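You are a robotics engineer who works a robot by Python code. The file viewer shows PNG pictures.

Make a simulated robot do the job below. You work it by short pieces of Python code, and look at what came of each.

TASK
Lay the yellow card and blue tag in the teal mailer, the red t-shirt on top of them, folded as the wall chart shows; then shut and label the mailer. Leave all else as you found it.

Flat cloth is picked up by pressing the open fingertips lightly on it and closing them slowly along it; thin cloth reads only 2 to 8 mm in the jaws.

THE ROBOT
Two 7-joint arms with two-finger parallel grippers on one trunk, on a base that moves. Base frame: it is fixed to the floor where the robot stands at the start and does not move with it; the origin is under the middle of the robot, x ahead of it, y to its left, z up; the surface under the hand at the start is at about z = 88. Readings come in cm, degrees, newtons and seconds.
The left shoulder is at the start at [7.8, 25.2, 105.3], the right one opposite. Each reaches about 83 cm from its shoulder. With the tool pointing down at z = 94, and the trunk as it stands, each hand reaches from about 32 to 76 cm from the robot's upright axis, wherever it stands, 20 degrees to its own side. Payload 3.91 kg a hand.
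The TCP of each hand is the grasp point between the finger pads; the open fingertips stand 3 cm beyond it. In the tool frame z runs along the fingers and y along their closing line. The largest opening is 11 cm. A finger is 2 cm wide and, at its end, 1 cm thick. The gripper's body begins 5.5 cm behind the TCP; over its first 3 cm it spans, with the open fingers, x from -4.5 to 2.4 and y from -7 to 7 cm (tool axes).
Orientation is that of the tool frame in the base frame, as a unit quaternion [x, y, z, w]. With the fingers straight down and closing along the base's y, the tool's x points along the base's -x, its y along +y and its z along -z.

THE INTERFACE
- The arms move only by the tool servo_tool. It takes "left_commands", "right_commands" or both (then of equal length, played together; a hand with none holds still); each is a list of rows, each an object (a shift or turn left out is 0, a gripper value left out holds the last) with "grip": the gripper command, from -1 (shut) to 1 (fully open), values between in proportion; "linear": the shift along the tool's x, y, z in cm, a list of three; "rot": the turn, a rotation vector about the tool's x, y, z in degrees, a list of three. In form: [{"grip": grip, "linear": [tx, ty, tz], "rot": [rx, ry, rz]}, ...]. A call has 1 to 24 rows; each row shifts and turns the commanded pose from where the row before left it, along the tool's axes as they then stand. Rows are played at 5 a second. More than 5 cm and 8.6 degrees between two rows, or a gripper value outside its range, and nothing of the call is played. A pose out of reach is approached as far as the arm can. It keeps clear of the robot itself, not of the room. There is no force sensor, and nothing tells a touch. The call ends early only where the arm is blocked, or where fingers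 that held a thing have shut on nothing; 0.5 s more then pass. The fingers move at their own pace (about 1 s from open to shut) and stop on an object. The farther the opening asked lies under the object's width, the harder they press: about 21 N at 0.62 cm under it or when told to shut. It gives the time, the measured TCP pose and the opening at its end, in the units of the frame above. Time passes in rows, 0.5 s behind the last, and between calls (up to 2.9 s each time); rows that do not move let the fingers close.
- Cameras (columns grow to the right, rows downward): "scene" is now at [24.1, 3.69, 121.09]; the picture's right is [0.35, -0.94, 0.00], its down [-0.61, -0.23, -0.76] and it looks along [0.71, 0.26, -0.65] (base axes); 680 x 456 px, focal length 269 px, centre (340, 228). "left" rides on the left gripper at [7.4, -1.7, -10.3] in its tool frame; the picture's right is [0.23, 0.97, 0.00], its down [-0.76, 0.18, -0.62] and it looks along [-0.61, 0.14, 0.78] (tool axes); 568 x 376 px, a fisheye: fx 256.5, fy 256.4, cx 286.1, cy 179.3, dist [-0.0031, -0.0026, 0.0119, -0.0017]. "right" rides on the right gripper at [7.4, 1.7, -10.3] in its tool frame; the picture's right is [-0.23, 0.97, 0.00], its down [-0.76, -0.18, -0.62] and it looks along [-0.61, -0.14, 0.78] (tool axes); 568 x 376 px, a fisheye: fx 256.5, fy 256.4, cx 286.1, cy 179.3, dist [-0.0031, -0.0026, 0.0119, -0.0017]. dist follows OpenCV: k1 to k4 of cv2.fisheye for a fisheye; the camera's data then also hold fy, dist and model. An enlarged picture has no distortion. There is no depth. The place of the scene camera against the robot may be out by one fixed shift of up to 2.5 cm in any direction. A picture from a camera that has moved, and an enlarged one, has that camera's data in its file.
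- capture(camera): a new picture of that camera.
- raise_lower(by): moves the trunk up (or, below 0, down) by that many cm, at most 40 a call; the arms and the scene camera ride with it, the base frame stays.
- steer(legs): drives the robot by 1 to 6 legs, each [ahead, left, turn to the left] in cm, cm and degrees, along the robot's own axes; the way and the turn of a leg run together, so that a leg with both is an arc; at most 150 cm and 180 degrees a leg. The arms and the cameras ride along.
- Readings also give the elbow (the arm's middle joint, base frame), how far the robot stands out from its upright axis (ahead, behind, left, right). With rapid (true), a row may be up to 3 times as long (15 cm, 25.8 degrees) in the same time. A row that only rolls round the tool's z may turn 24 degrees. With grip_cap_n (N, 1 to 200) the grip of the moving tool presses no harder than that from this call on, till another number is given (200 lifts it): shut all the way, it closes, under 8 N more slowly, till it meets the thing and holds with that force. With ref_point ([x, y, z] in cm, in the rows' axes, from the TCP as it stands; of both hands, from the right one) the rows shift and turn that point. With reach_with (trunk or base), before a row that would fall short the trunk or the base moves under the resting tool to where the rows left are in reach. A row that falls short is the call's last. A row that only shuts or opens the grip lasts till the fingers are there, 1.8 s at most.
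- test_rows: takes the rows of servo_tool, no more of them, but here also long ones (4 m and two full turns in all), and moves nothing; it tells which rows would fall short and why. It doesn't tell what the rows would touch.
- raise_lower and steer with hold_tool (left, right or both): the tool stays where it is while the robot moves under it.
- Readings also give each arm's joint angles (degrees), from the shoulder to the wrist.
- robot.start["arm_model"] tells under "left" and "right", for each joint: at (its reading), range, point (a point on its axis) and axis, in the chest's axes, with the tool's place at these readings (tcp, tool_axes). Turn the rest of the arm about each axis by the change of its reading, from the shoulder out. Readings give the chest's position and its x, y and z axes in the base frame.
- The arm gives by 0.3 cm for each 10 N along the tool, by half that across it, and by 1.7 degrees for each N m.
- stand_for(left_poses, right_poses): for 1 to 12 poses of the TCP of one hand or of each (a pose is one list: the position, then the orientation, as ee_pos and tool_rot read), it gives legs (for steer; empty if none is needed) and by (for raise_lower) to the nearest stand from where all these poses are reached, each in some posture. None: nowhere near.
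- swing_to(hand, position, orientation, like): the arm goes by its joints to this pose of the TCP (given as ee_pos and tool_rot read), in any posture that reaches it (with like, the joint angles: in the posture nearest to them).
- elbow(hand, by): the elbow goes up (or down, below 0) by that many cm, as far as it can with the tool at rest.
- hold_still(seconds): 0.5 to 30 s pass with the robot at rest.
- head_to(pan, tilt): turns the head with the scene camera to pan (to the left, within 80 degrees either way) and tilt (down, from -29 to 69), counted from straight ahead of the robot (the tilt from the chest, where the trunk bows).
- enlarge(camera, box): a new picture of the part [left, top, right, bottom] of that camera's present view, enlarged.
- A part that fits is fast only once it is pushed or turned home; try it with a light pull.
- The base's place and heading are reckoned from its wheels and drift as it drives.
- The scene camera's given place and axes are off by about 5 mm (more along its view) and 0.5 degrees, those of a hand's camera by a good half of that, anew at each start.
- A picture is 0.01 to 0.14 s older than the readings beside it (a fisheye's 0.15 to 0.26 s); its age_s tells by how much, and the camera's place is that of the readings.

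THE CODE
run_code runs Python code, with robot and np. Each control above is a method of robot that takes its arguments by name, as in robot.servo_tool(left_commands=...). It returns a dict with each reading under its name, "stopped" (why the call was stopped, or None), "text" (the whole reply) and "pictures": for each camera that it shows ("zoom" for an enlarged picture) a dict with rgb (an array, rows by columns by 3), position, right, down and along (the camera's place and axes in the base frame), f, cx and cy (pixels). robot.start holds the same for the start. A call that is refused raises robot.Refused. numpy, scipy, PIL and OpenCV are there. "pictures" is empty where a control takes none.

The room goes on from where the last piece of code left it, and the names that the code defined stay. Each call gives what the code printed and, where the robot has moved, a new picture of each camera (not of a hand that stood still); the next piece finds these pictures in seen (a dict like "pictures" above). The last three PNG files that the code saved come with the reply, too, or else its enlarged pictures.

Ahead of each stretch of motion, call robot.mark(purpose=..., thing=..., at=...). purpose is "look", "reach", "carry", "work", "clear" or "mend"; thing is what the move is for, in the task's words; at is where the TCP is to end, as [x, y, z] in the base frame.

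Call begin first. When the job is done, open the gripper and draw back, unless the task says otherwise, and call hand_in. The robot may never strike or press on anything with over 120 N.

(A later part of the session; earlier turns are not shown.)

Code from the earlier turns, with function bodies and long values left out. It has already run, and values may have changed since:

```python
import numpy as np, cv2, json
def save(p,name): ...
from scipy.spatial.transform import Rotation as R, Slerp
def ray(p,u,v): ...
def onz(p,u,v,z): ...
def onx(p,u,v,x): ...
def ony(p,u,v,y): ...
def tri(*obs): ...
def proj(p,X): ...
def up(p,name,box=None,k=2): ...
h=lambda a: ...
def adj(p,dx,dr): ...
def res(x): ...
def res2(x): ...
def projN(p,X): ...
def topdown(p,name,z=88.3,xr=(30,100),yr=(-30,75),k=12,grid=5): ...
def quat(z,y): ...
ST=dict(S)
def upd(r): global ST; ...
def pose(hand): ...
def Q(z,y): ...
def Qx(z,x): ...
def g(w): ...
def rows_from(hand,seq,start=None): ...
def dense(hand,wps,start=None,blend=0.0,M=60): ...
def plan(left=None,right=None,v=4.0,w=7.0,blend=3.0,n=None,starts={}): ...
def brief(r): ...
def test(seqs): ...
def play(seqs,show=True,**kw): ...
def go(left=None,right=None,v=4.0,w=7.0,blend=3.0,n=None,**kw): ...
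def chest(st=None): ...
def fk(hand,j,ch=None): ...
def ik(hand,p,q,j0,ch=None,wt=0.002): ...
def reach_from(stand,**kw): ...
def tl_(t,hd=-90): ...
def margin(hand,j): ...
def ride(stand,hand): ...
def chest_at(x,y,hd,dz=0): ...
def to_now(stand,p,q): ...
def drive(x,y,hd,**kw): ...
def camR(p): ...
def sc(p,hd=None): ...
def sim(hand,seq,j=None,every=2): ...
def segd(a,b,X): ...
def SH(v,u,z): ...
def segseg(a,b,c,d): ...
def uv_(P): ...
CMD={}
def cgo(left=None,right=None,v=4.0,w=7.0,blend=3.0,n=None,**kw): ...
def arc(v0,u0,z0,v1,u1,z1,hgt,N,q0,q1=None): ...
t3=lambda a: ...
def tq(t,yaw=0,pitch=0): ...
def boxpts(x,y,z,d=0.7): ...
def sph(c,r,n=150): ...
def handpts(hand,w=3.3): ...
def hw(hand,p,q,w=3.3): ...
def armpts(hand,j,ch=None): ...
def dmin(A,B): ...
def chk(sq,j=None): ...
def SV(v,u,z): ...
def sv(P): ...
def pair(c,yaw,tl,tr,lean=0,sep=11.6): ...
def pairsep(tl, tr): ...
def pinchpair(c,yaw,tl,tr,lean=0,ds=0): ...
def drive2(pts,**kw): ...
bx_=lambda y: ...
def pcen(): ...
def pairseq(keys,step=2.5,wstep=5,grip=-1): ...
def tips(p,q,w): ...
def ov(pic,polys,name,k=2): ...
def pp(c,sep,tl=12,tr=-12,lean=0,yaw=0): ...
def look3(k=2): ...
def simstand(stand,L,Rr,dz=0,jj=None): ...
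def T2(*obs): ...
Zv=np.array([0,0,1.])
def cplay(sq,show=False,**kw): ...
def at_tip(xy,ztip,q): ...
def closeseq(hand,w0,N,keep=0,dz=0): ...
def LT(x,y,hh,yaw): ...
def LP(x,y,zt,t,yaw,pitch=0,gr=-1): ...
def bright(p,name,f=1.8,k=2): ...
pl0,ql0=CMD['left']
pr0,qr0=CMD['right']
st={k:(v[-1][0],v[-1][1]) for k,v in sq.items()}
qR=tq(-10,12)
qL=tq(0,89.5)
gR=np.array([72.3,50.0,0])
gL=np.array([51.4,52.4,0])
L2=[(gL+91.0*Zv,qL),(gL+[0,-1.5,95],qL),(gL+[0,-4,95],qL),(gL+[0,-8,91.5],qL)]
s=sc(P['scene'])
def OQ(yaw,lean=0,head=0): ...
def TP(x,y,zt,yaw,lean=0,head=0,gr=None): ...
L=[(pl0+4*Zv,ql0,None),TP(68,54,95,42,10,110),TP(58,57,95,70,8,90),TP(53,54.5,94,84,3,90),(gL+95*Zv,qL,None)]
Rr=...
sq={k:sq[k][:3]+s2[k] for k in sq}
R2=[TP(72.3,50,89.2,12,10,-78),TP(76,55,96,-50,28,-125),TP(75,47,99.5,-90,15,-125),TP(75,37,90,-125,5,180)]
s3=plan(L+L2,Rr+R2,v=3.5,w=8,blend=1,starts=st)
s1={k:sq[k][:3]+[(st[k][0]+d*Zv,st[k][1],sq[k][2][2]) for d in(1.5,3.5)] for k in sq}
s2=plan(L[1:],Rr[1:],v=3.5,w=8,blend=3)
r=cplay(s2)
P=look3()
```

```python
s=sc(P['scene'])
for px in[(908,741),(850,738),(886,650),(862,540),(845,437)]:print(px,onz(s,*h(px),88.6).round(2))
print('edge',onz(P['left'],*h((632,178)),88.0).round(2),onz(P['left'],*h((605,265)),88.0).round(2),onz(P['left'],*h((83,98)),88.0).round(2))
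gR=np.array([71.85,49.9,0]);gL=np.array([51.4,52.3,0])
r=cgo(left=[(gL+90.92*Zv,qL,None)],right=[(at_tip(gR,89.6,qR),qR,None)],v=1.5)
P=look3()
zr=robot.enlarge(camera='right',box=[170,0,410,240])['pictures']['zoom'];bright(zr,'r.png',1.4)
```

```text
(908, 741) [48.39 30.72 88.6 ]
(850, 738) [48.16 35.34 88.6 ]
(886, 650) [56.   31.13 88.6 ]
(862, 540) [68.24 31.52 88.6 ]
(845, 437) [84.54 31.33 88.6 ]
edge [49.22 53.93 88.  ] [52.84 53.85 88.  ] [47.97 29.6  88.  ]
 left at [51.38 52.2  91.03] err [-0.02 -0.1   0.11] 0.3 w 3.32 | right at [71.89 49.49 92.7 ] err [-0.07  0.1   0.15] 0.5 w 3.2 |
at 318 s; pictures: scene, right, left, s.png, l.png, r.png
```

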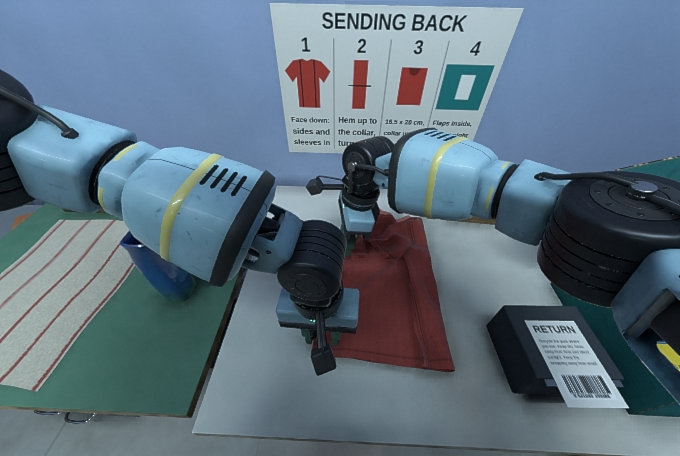

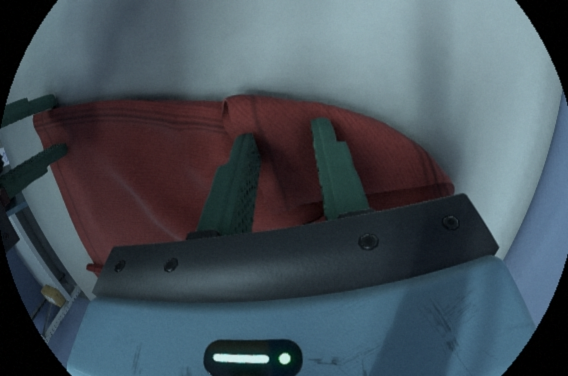

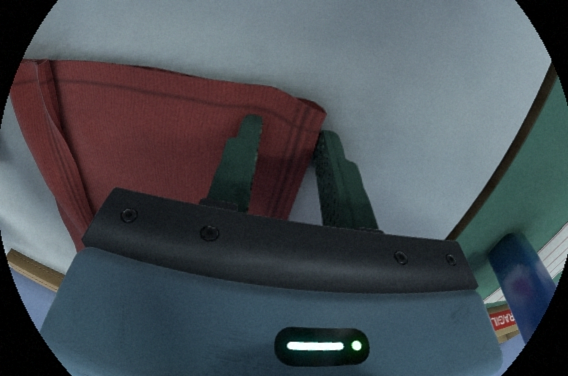

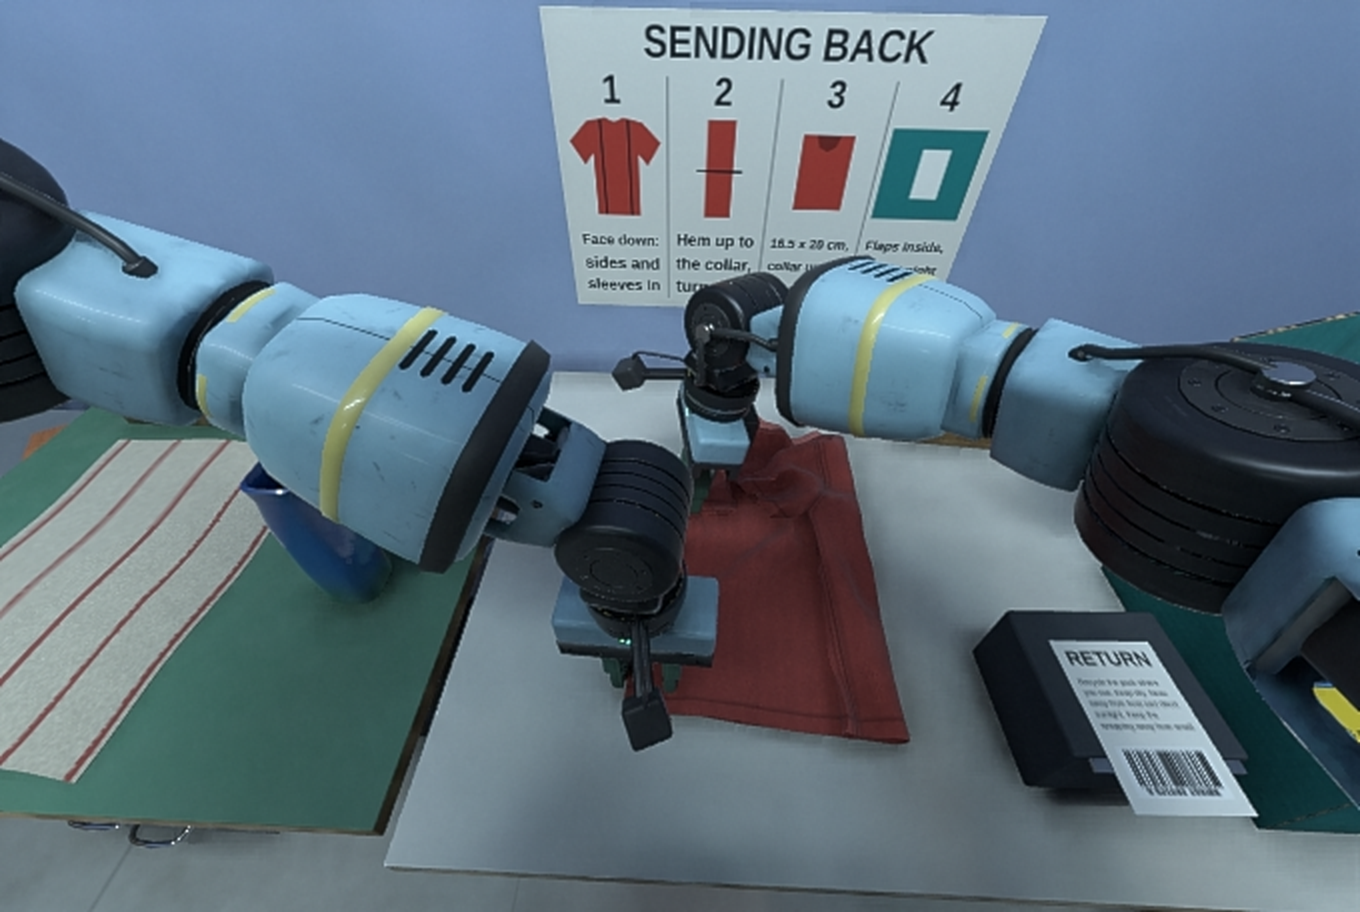

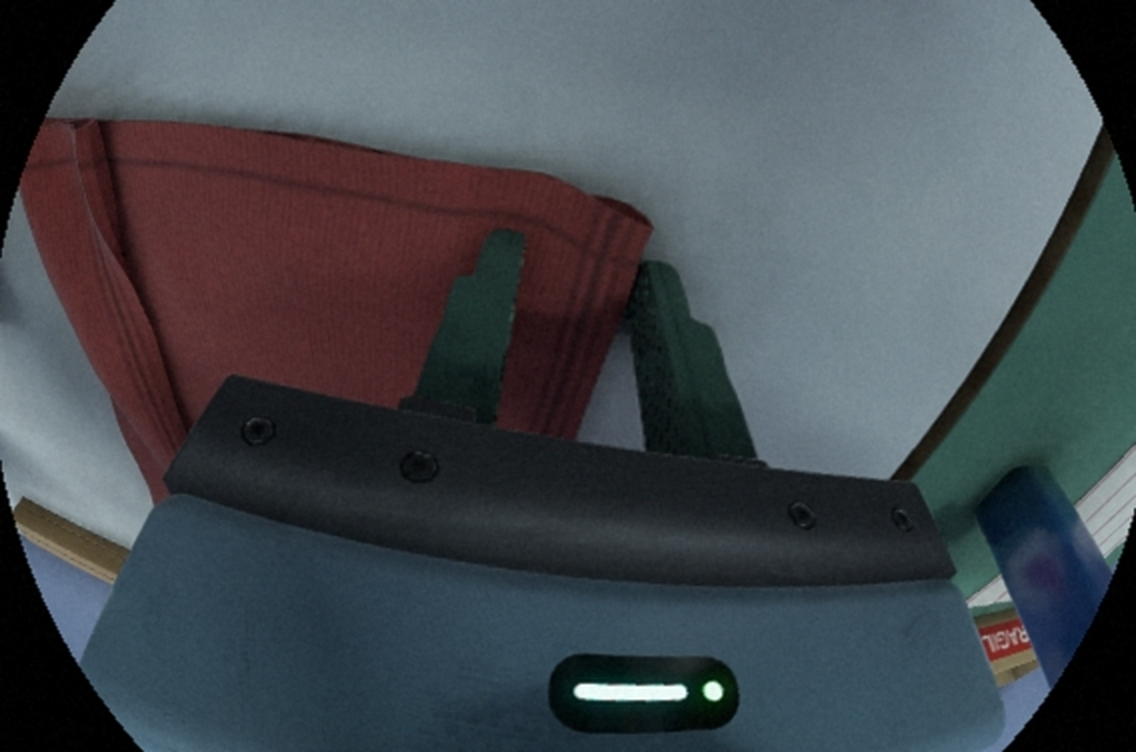

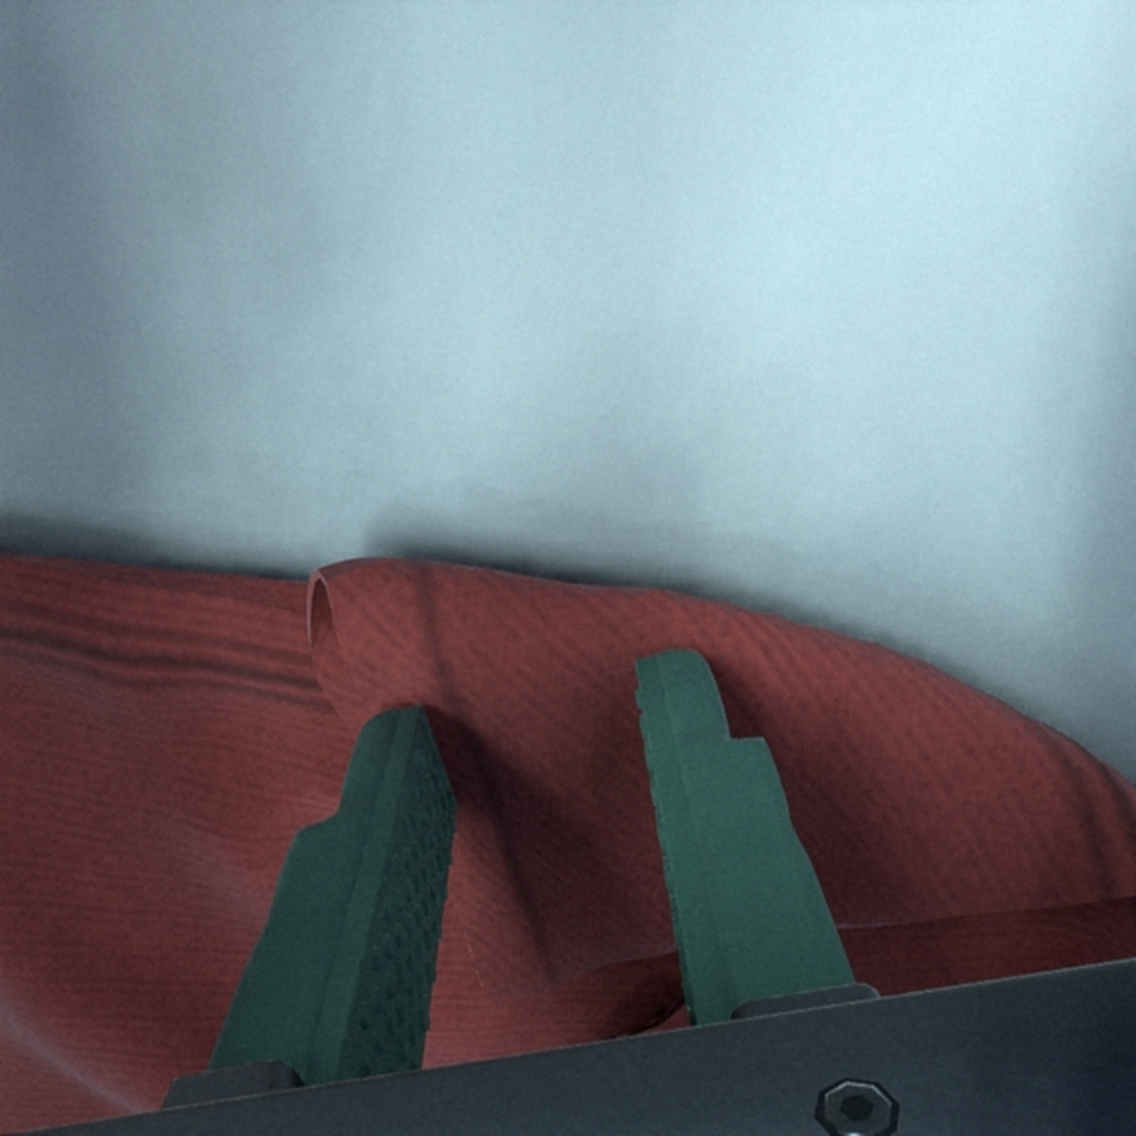

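```python
robot.mark(purpose='work',thing='red t-shirt, fold the left side in',at=[51.4,44.3,91.6])
sq={'left':closeseq('left',3.3,5,-1,0),'right':closeseq('right',3.2,5,0,-0.15)}
r=cplay(sq)
pl0,ql0=CMD['left']
r=cgo(left=[(pl0+[0,-0.2,1.5],ql0,-1)],right=[TP(72.8,51.5,93.5,-3,16,-105,-1)],v=1.5,w=6)
P=look3()
zr=robot.enlarge(camera='right',box=[130,20,430,260])['pictures']['zoom'];bright(zr,'r.png',1.4)
z2=robot.enlarge(camera='scene',box=[310,190,450,310])['pictures']['zoom'];bright(z2,'s.png',1.5)
```

```text
left at [51.39 50.81 91.03] err [ 0.   -0.04  0.11] 0.4 w 0.37 | right at [71.87 49.51 92.57] err [-0.09  0.12  0.17] 0.5 w 0.49 |
 left at [51.38 50.58 92.52] err [-0.01 -0.07  0.1 ] 0.4 w 0.37 | right at [72.51 50.78 96.52] err [-0.08  0.08  0.14] 0.4 w 0.49 |
at 321 s; pictures: scene, right, left, l.png, r.png, s.png
```

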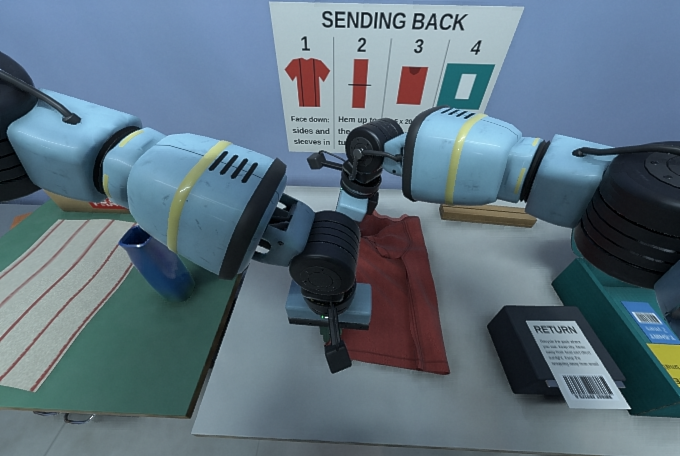

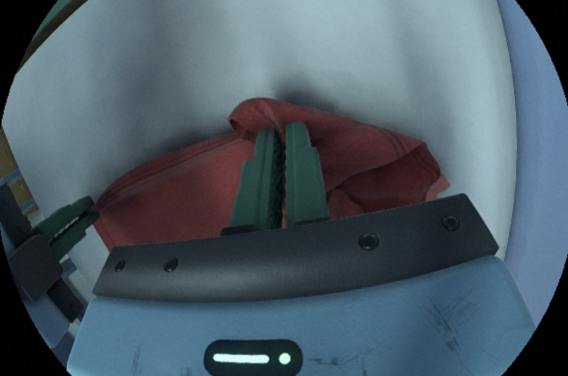

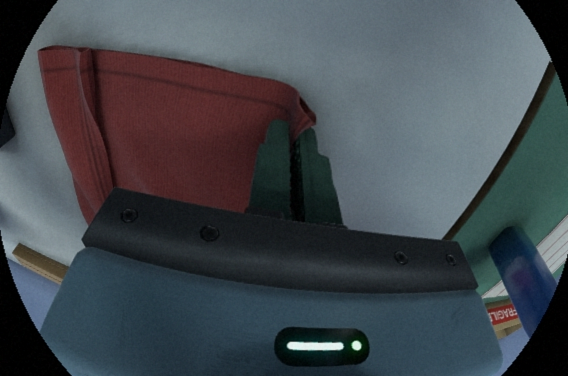

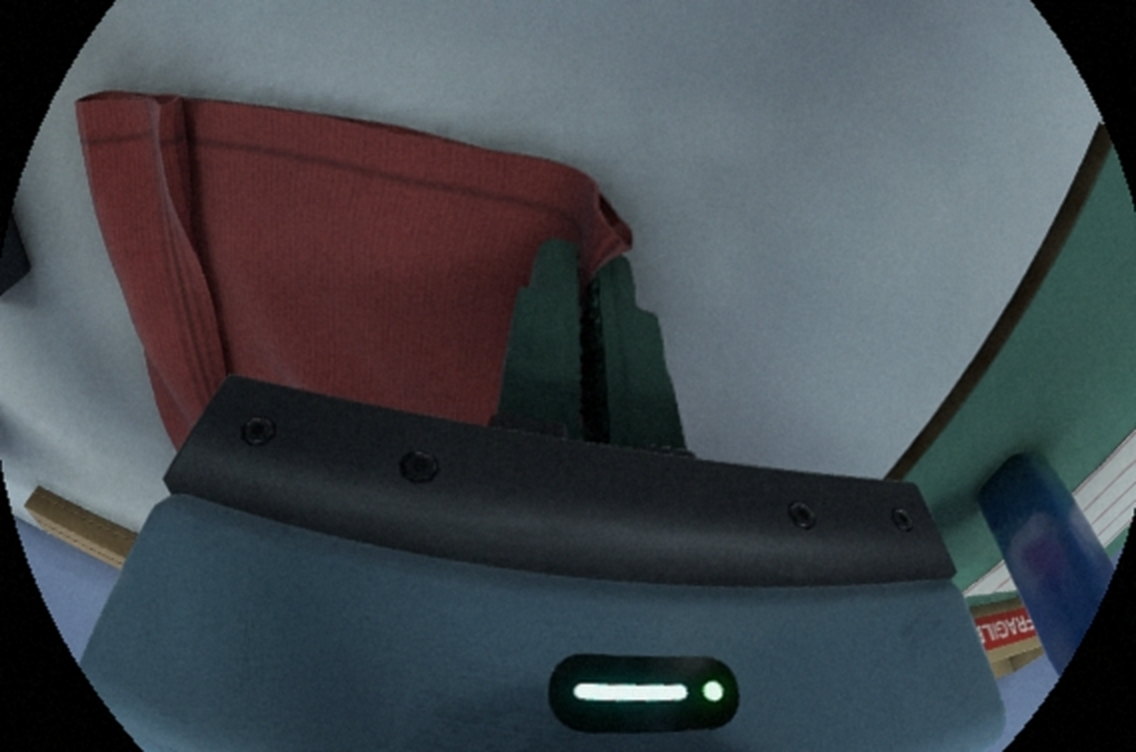

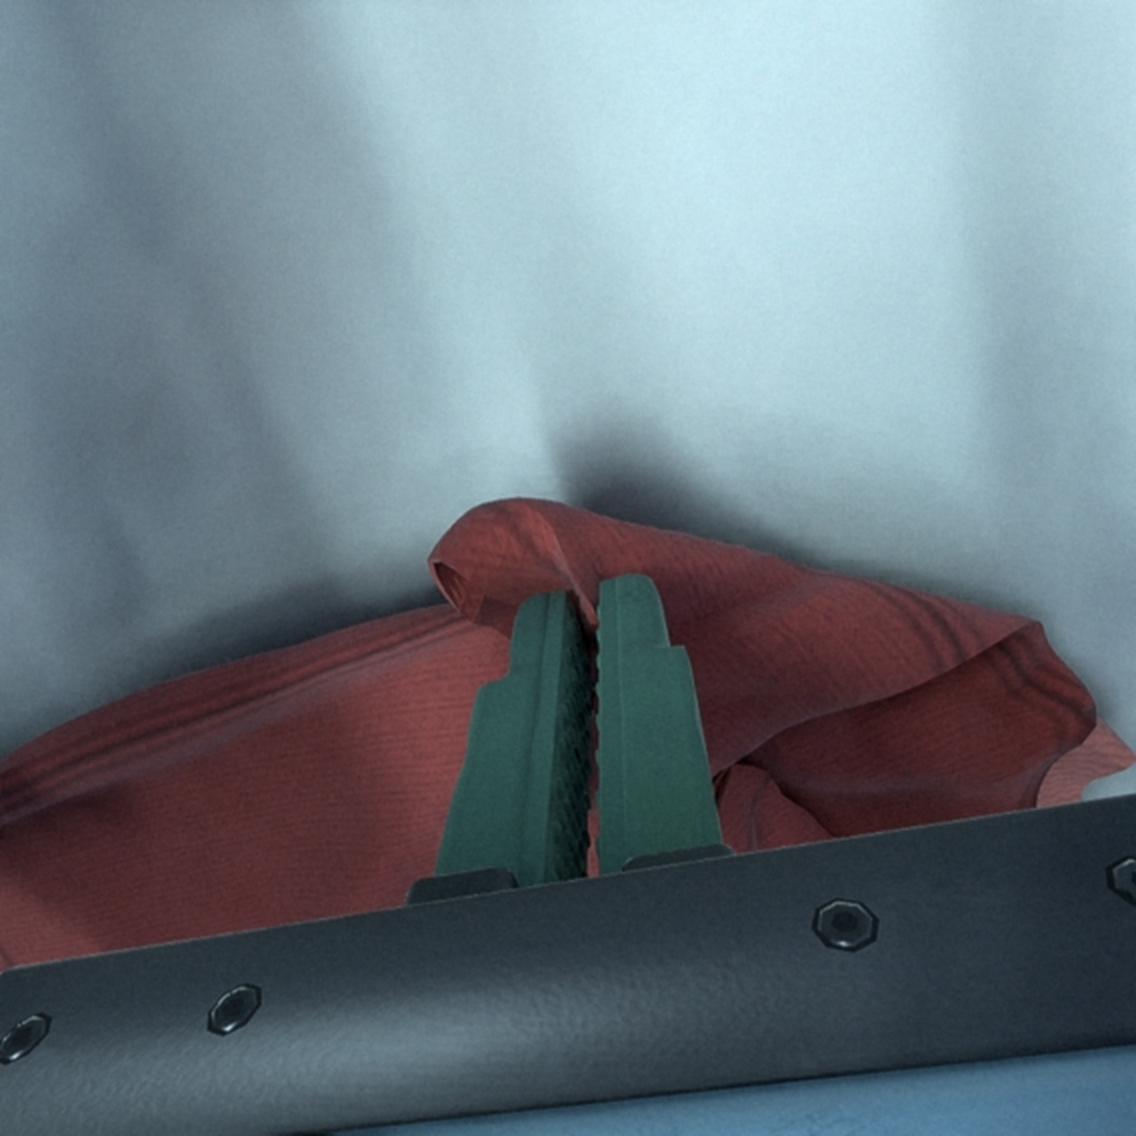

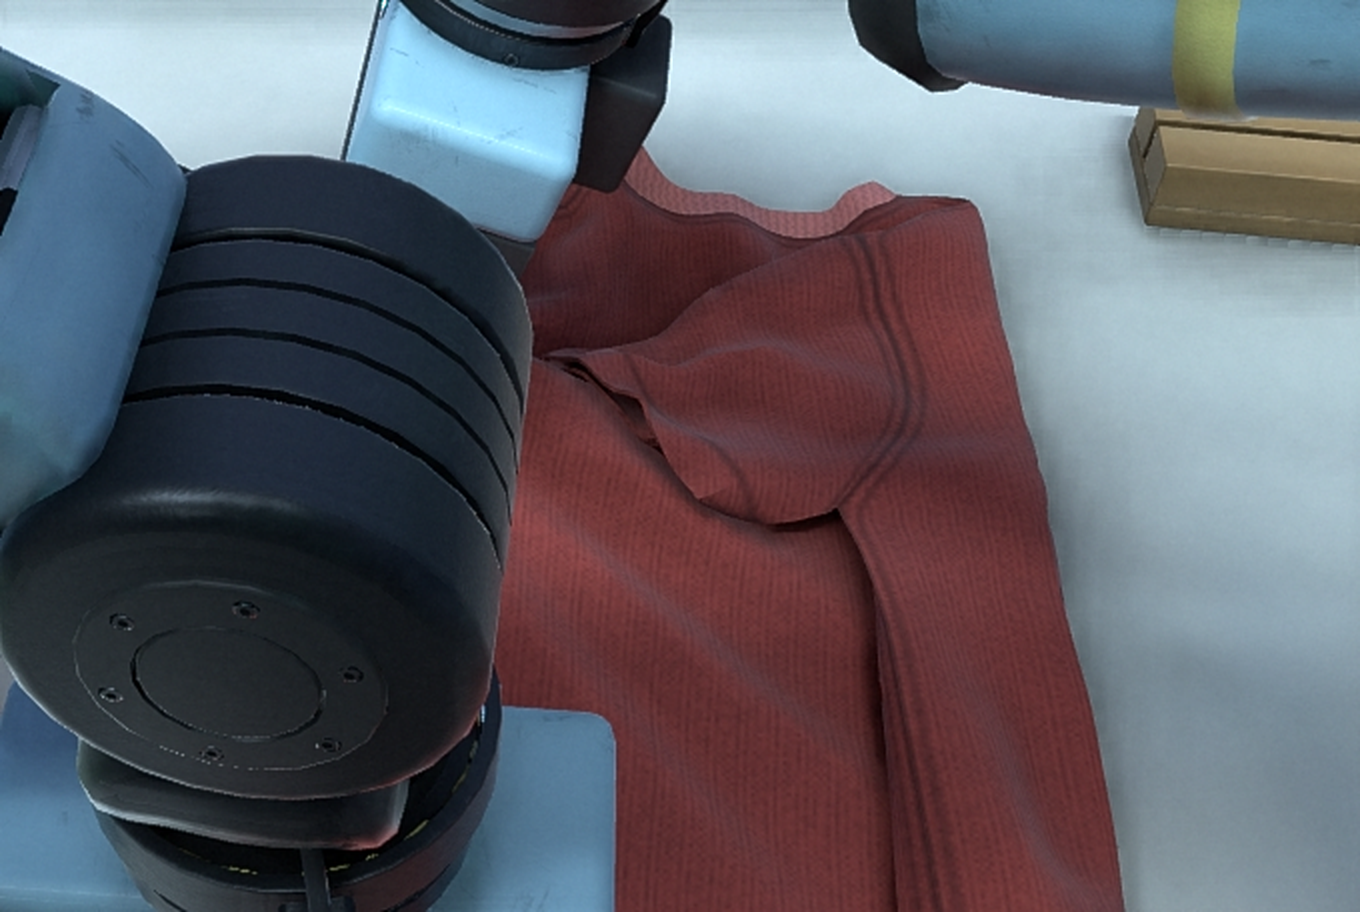

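```python
L=[(np.array([51.4,49.4,94.0]),qL,-1)]
Rr=[TP(75.0,51.3,97.8,-52,18,-125,-1)]
sq=plan(L,Rr,v=1.5,w=7,starts=dict(CMD));test(sq);chk(sq)
r=cplay(sq)
P=look3()
bright(P['right'],'r.png',1.4)
z2=robot.enlarge(camera='scene',box=[310,190,450,310])['pictures']['zoom'];bright(z2,'s.png',1.5)
```

```text
TEST 8 rows: every row is in reach
clear [6.0, 6.0, 6.0, 6.0, 6.0, 6.0, 5.9, 5.9]
{'left': array([ 124.,   13., -116.,  111.,   95.,  -64.,   92.]), 'right': array([ 118.,    4., -106.,   61.,  -76.,   62.,   18.])}
 left at [51.35 49.35 94.08] err [-0.05 -0.05  0.08] 0.5 w 0.37 | right at [ 74.39  50.56 100.81] err [-0.08  0.02  0.16] 0.1 w 0.46 |
at 323 s; pictures: scene, right, left, l.png, r.png, s.png
```

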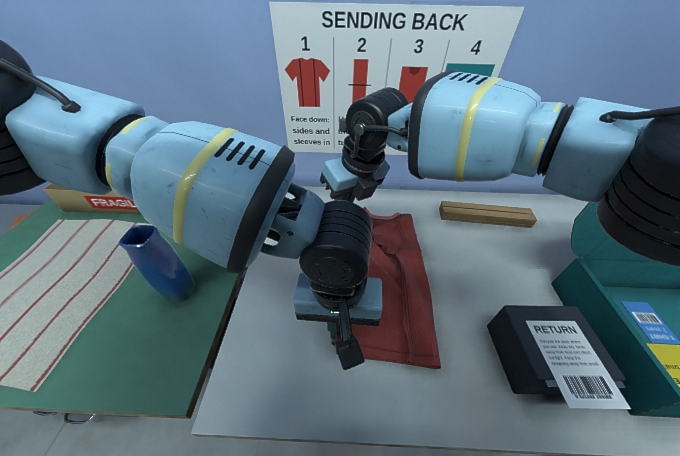

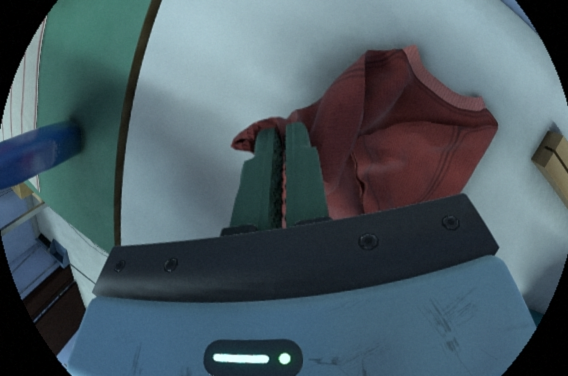

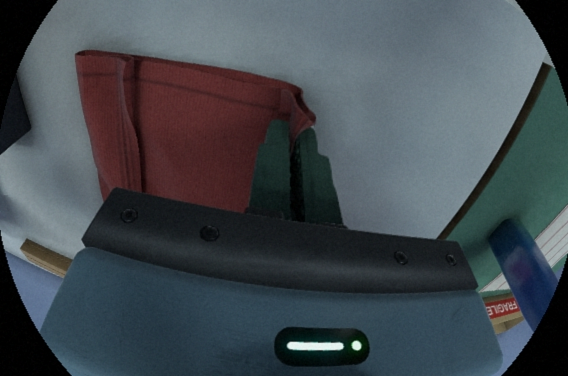

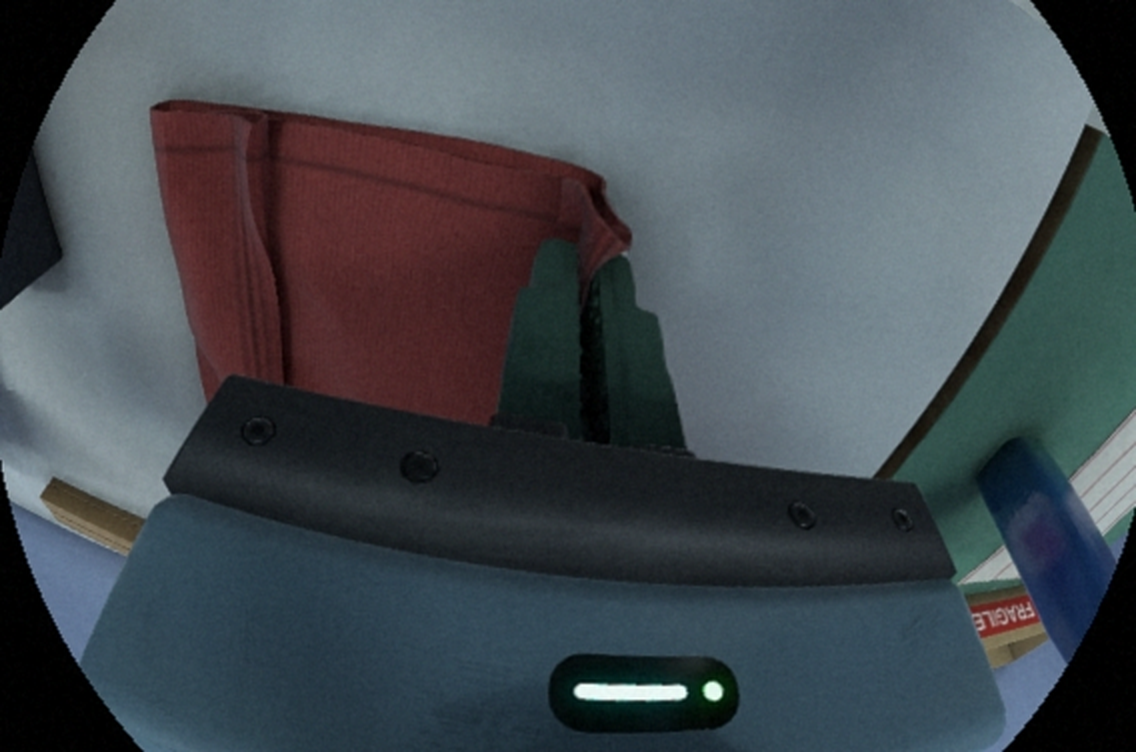

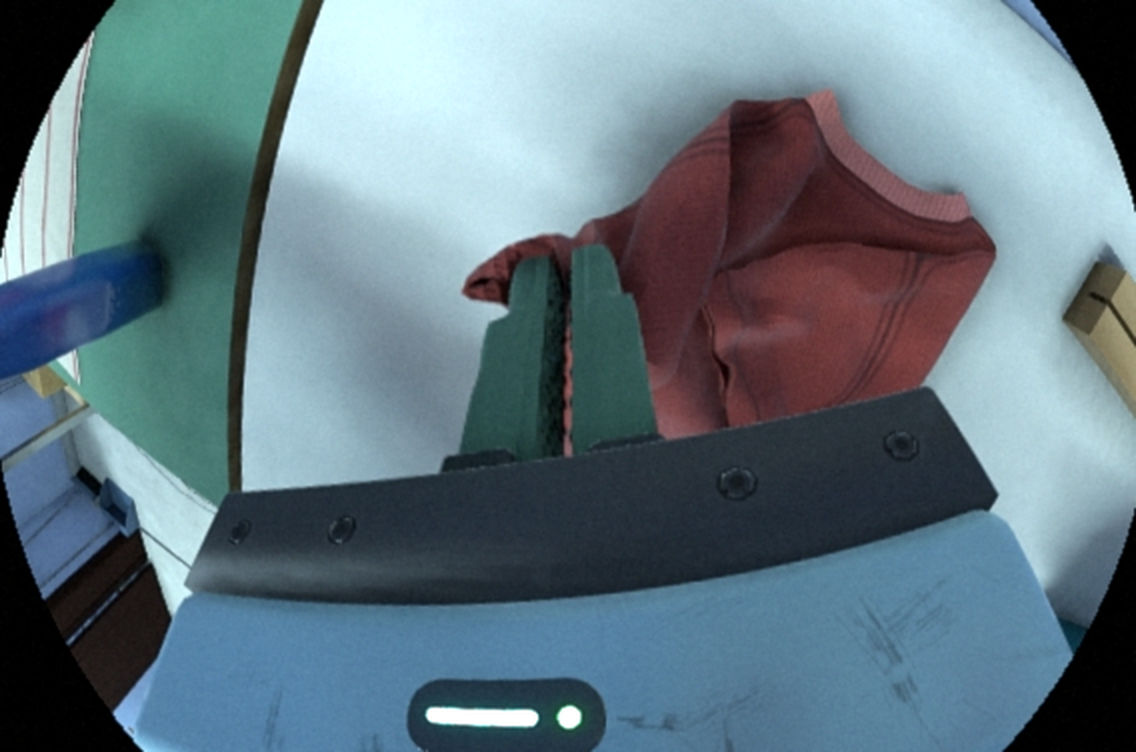

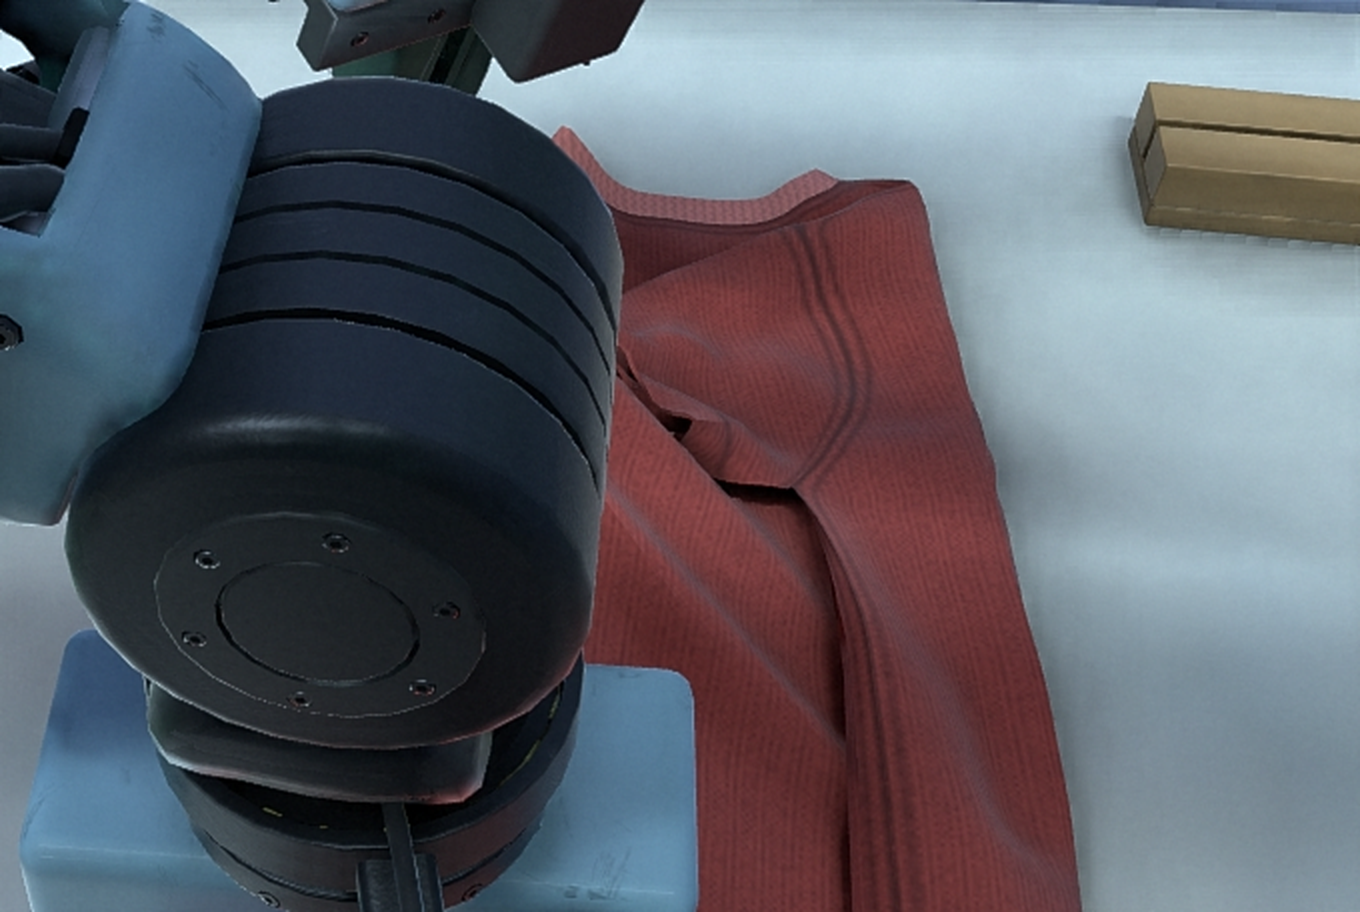

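```python
z=robot.enlarge(camera='scene',box=[300,190,480,390])['pictures']['zoom'];Z=sc(z)
topdown(Z,'s.png',z=88.6,xr=(42,90),yr=(24,60),k=20)
topdown(P['right'],'r.png',z=88.8,xr=(66,92),yr=(26,60),k=25)
```

```text
at 323 s; pictures: s.png, r.png
```

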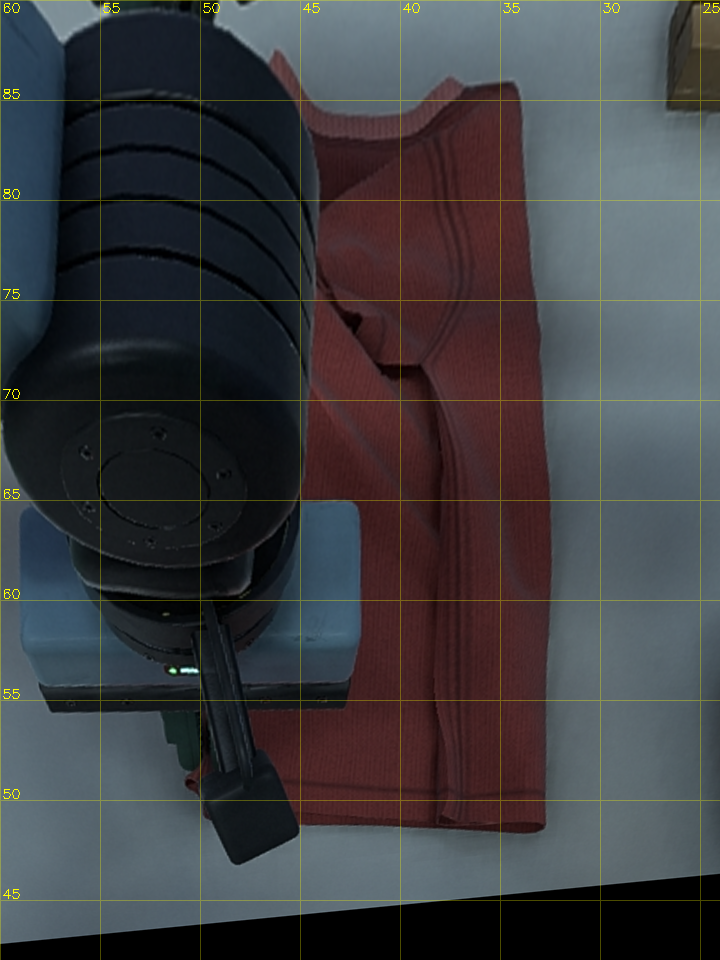

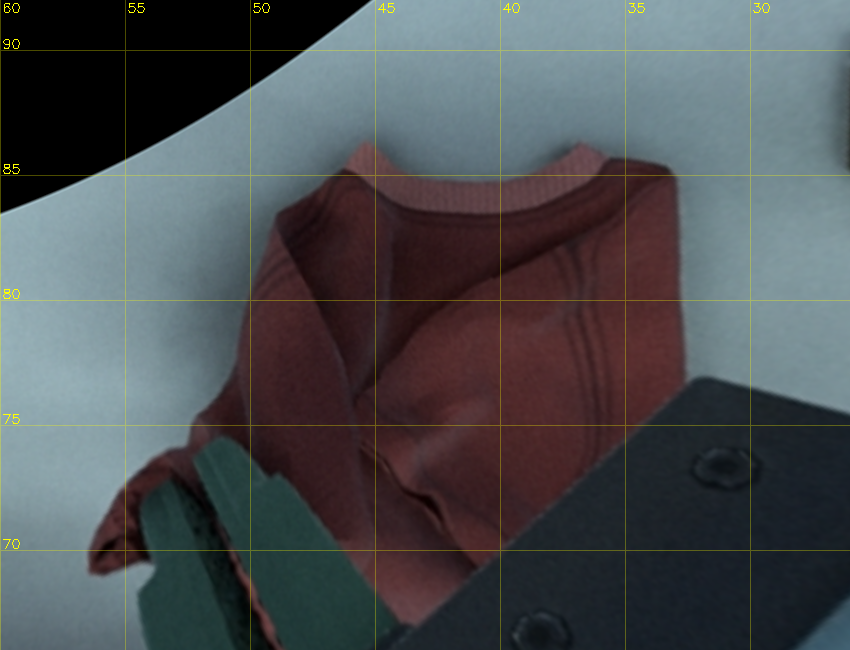

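```python
L=[(np.array([51.4,49.6,94.2]),qL,-1),(np.array([51.4,49.0,94.3]),qL,-1),(np.array([51.35,47.9,93.9]),qL,-1),(np.array([51.3,46.8,92.8]),qL,-1),(np.array([51.3,46.3,91.6]),qL,-1)]
Rr=[TP(75.0,51.3,95.8,-12,16,-115,-1),TP(74.9,49.3,95.6,15,13,-105,-1),TP(74.9,46.3,94.8,32,11,-95,-1),TP(74.8,44.0,92.7,43,10,-80,-1),TP(74.8,43.1,90.6,48,8,-60,-1)]
sq=plan(L,Rr,v=1.5,w=7.5,blend=0.8,starts=dict(CMD));test(sq);chk(sq)
```

```text
TEST 16 rows: every row is in reach
clear [5.9, 5.9, 5.8, 5.8, 5.8, 5.8, 6.1, 6.3, 6.5, 6.8, 7.3, 7.7, 8.0, 8.2, 7.8, 7.5]
{'left': array([ 121.,    7., -117.,  106.,   94.,  -63.,   94.]), 'right': array([ 107.,    4., -101.,   45.,  -76.,   79.,  -98.])}
at 323 s; pictures: scene
```

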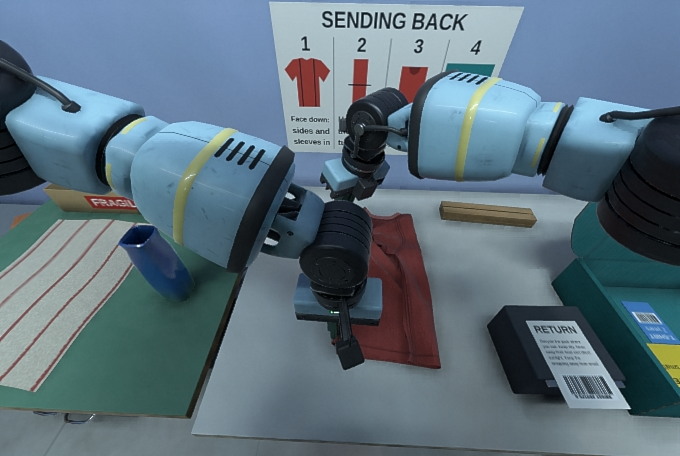

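```python
robot.mark(purpose='work',thing='red t-shirt, fold the left side in',at=[51.3,46.3,91.6])
r=cplay(sq)
P=look3()
bright(P['right'],'r.png',1.4)
topdown(P['right'],'t.png',z=88.8,xr=(50,92),yr=(26,60),k=22)
```

```text
left at [51.2  46.22 91.71] err [-0.1  -0.08  0.11] 0.5 w 0.37 | right at [74.98 42.81 93.69] err [-0.03  0.07  0.12] 0.4 w 0.41 |
at 327 s; pictures: scene, right, left, l.png, r.png, t.png
```

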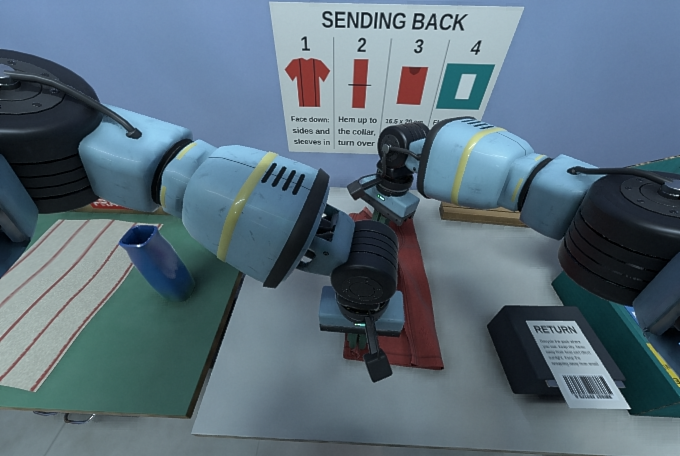

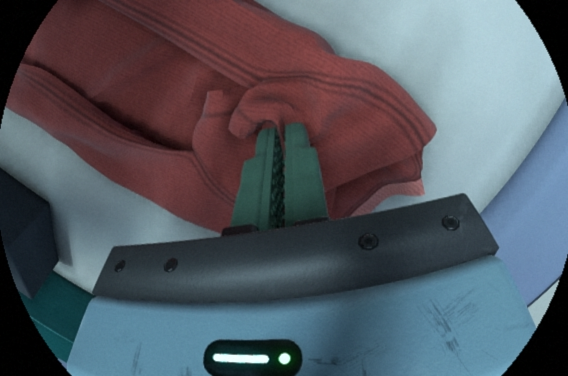

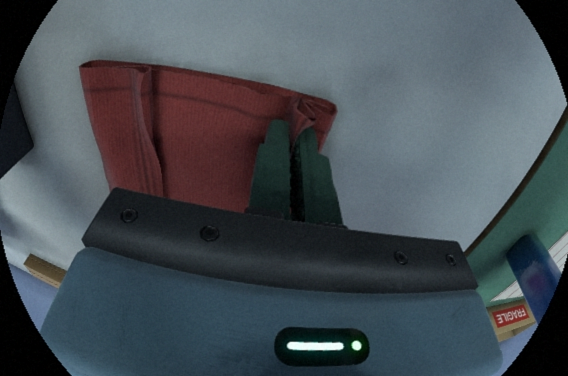

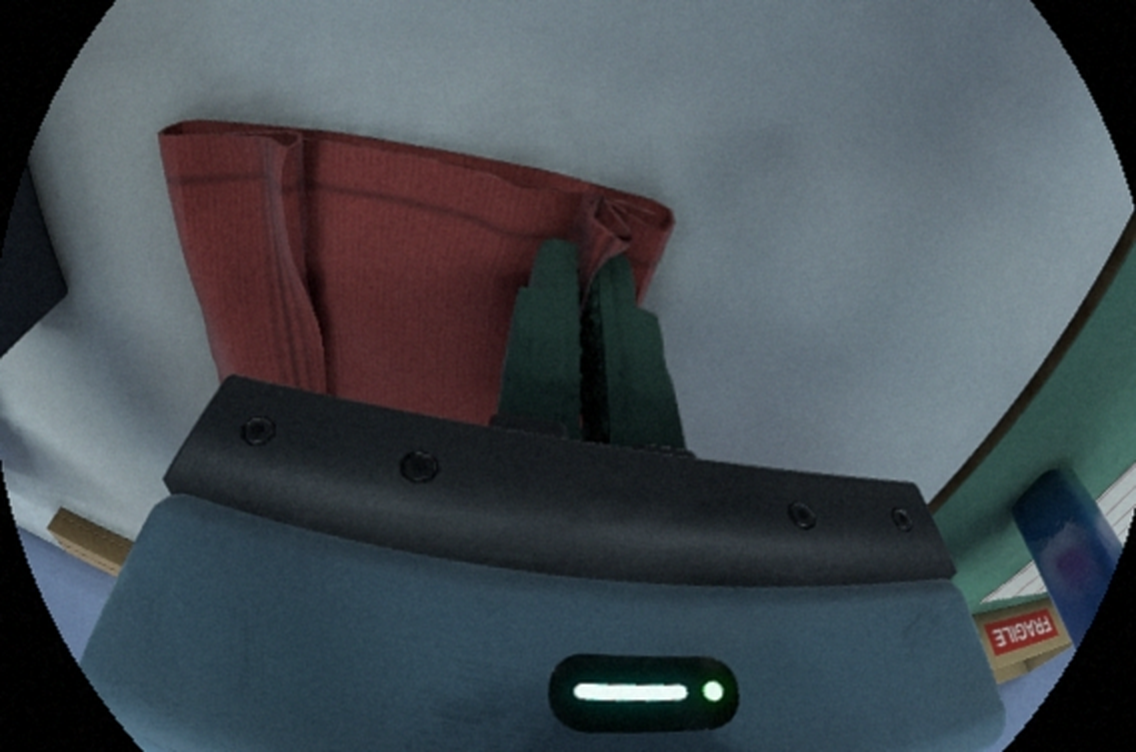

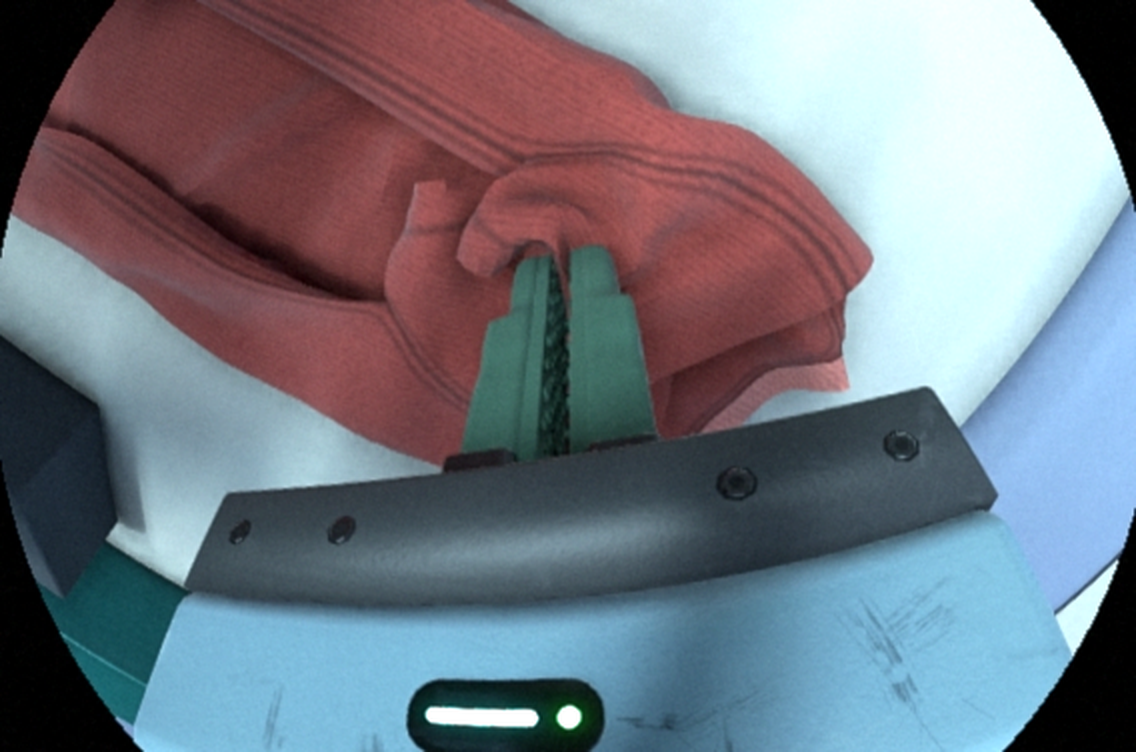

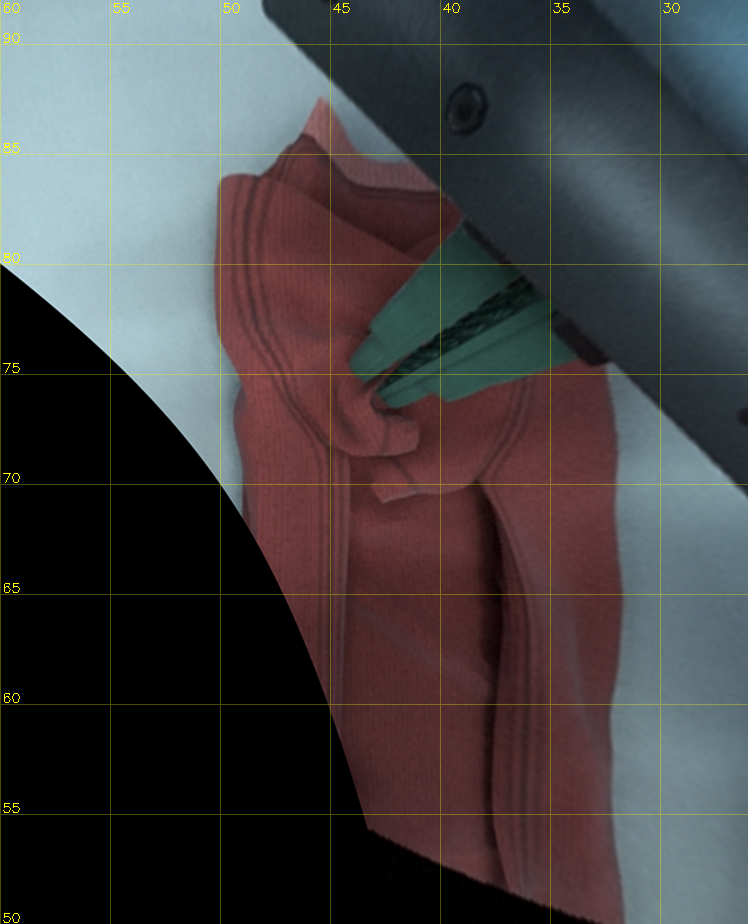

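```python
s=sc(P['scene'])
print('left cam',onz(P['left'],*h((160,133)),88.4).round(2),onz(P['left'],*h((675,215)),88.4).round(2),onz(P['left'],*h((641,305)),88.4).round(2))
z=robot.enlarge(camera='scene',box=[300,190,480,390])['pictures']['zoom'];Z=sc(z)
topdown(Z,'s.png',z=88.8,xr=(42,90),yr=(24,60),k=20)
```

```text
left cam [48.44 31.76 88.4 ] [48.75 48.59 88.4 ] [51.96 48.52 88.4 ]
at 327 s; pictures: s.png
```

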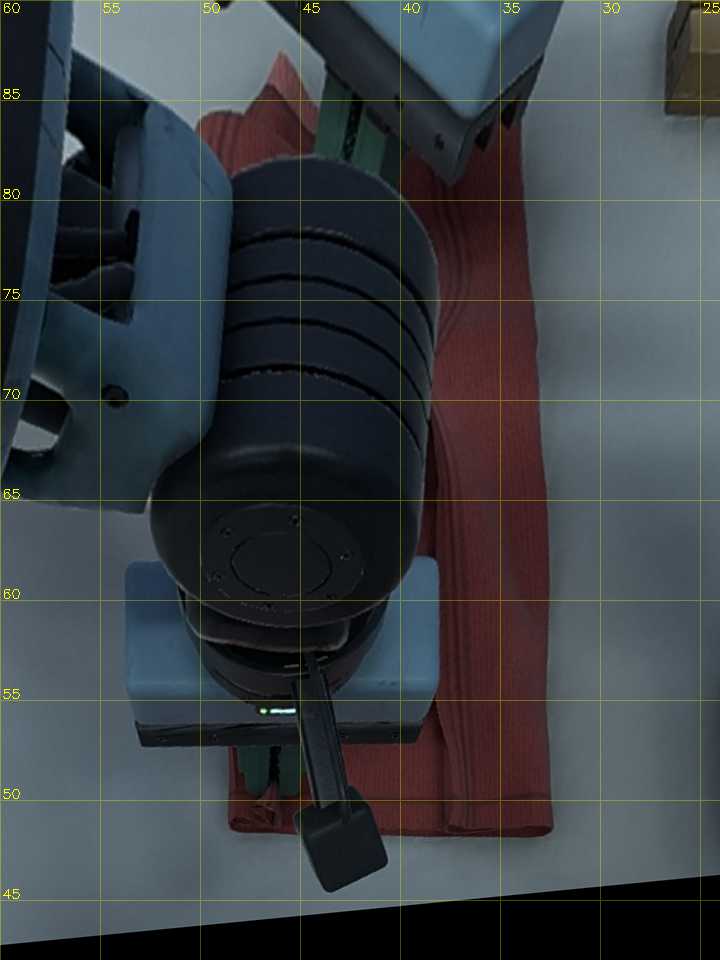

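```python
robot.mark(purpose='clear',thing='red t-shirt',at=[51.3,44.5,93])
pl0,ql0=CMD['left'];pr0,qr0=CMD['right']
sq={'left':[(pl0+ql0.apply([0,-(w-0.3)/2,0])+[0,-d,dz],ql0,g(w)) for w,d,dz in((1.5,0,0),(2.6,0,0),(3.6,0,0),(3.6,0.6,0.5),(3.6,1.2,1.0))],
    'right':[(pr0+qr0.apply([0,-(w-0.3)/2,0])+[0,0,dz],qr0,g(w)) for w,dz in((1.5,0),(2.6,0),(3.6,0),(3.6,0.5),(3.6,1.2))]}
test(sq);r=cplay(sq)
P=look3()
bright(P['right'],'r.png',1.4);bright(P['left'],'l.png',1.4)
```

```text
TEST 5 rows: every row is in reach
 left at [51.21 43.4  92.72] err [-0.08 -0.05  0.12] 0.5 w 3.59 | right at [73.85 41.59 94.83] err [-0.05  0.07  0.13] 0.3 w 3.6 |
at 329 s; pictures: scene, right, left, s.png, r.png, l.png
```

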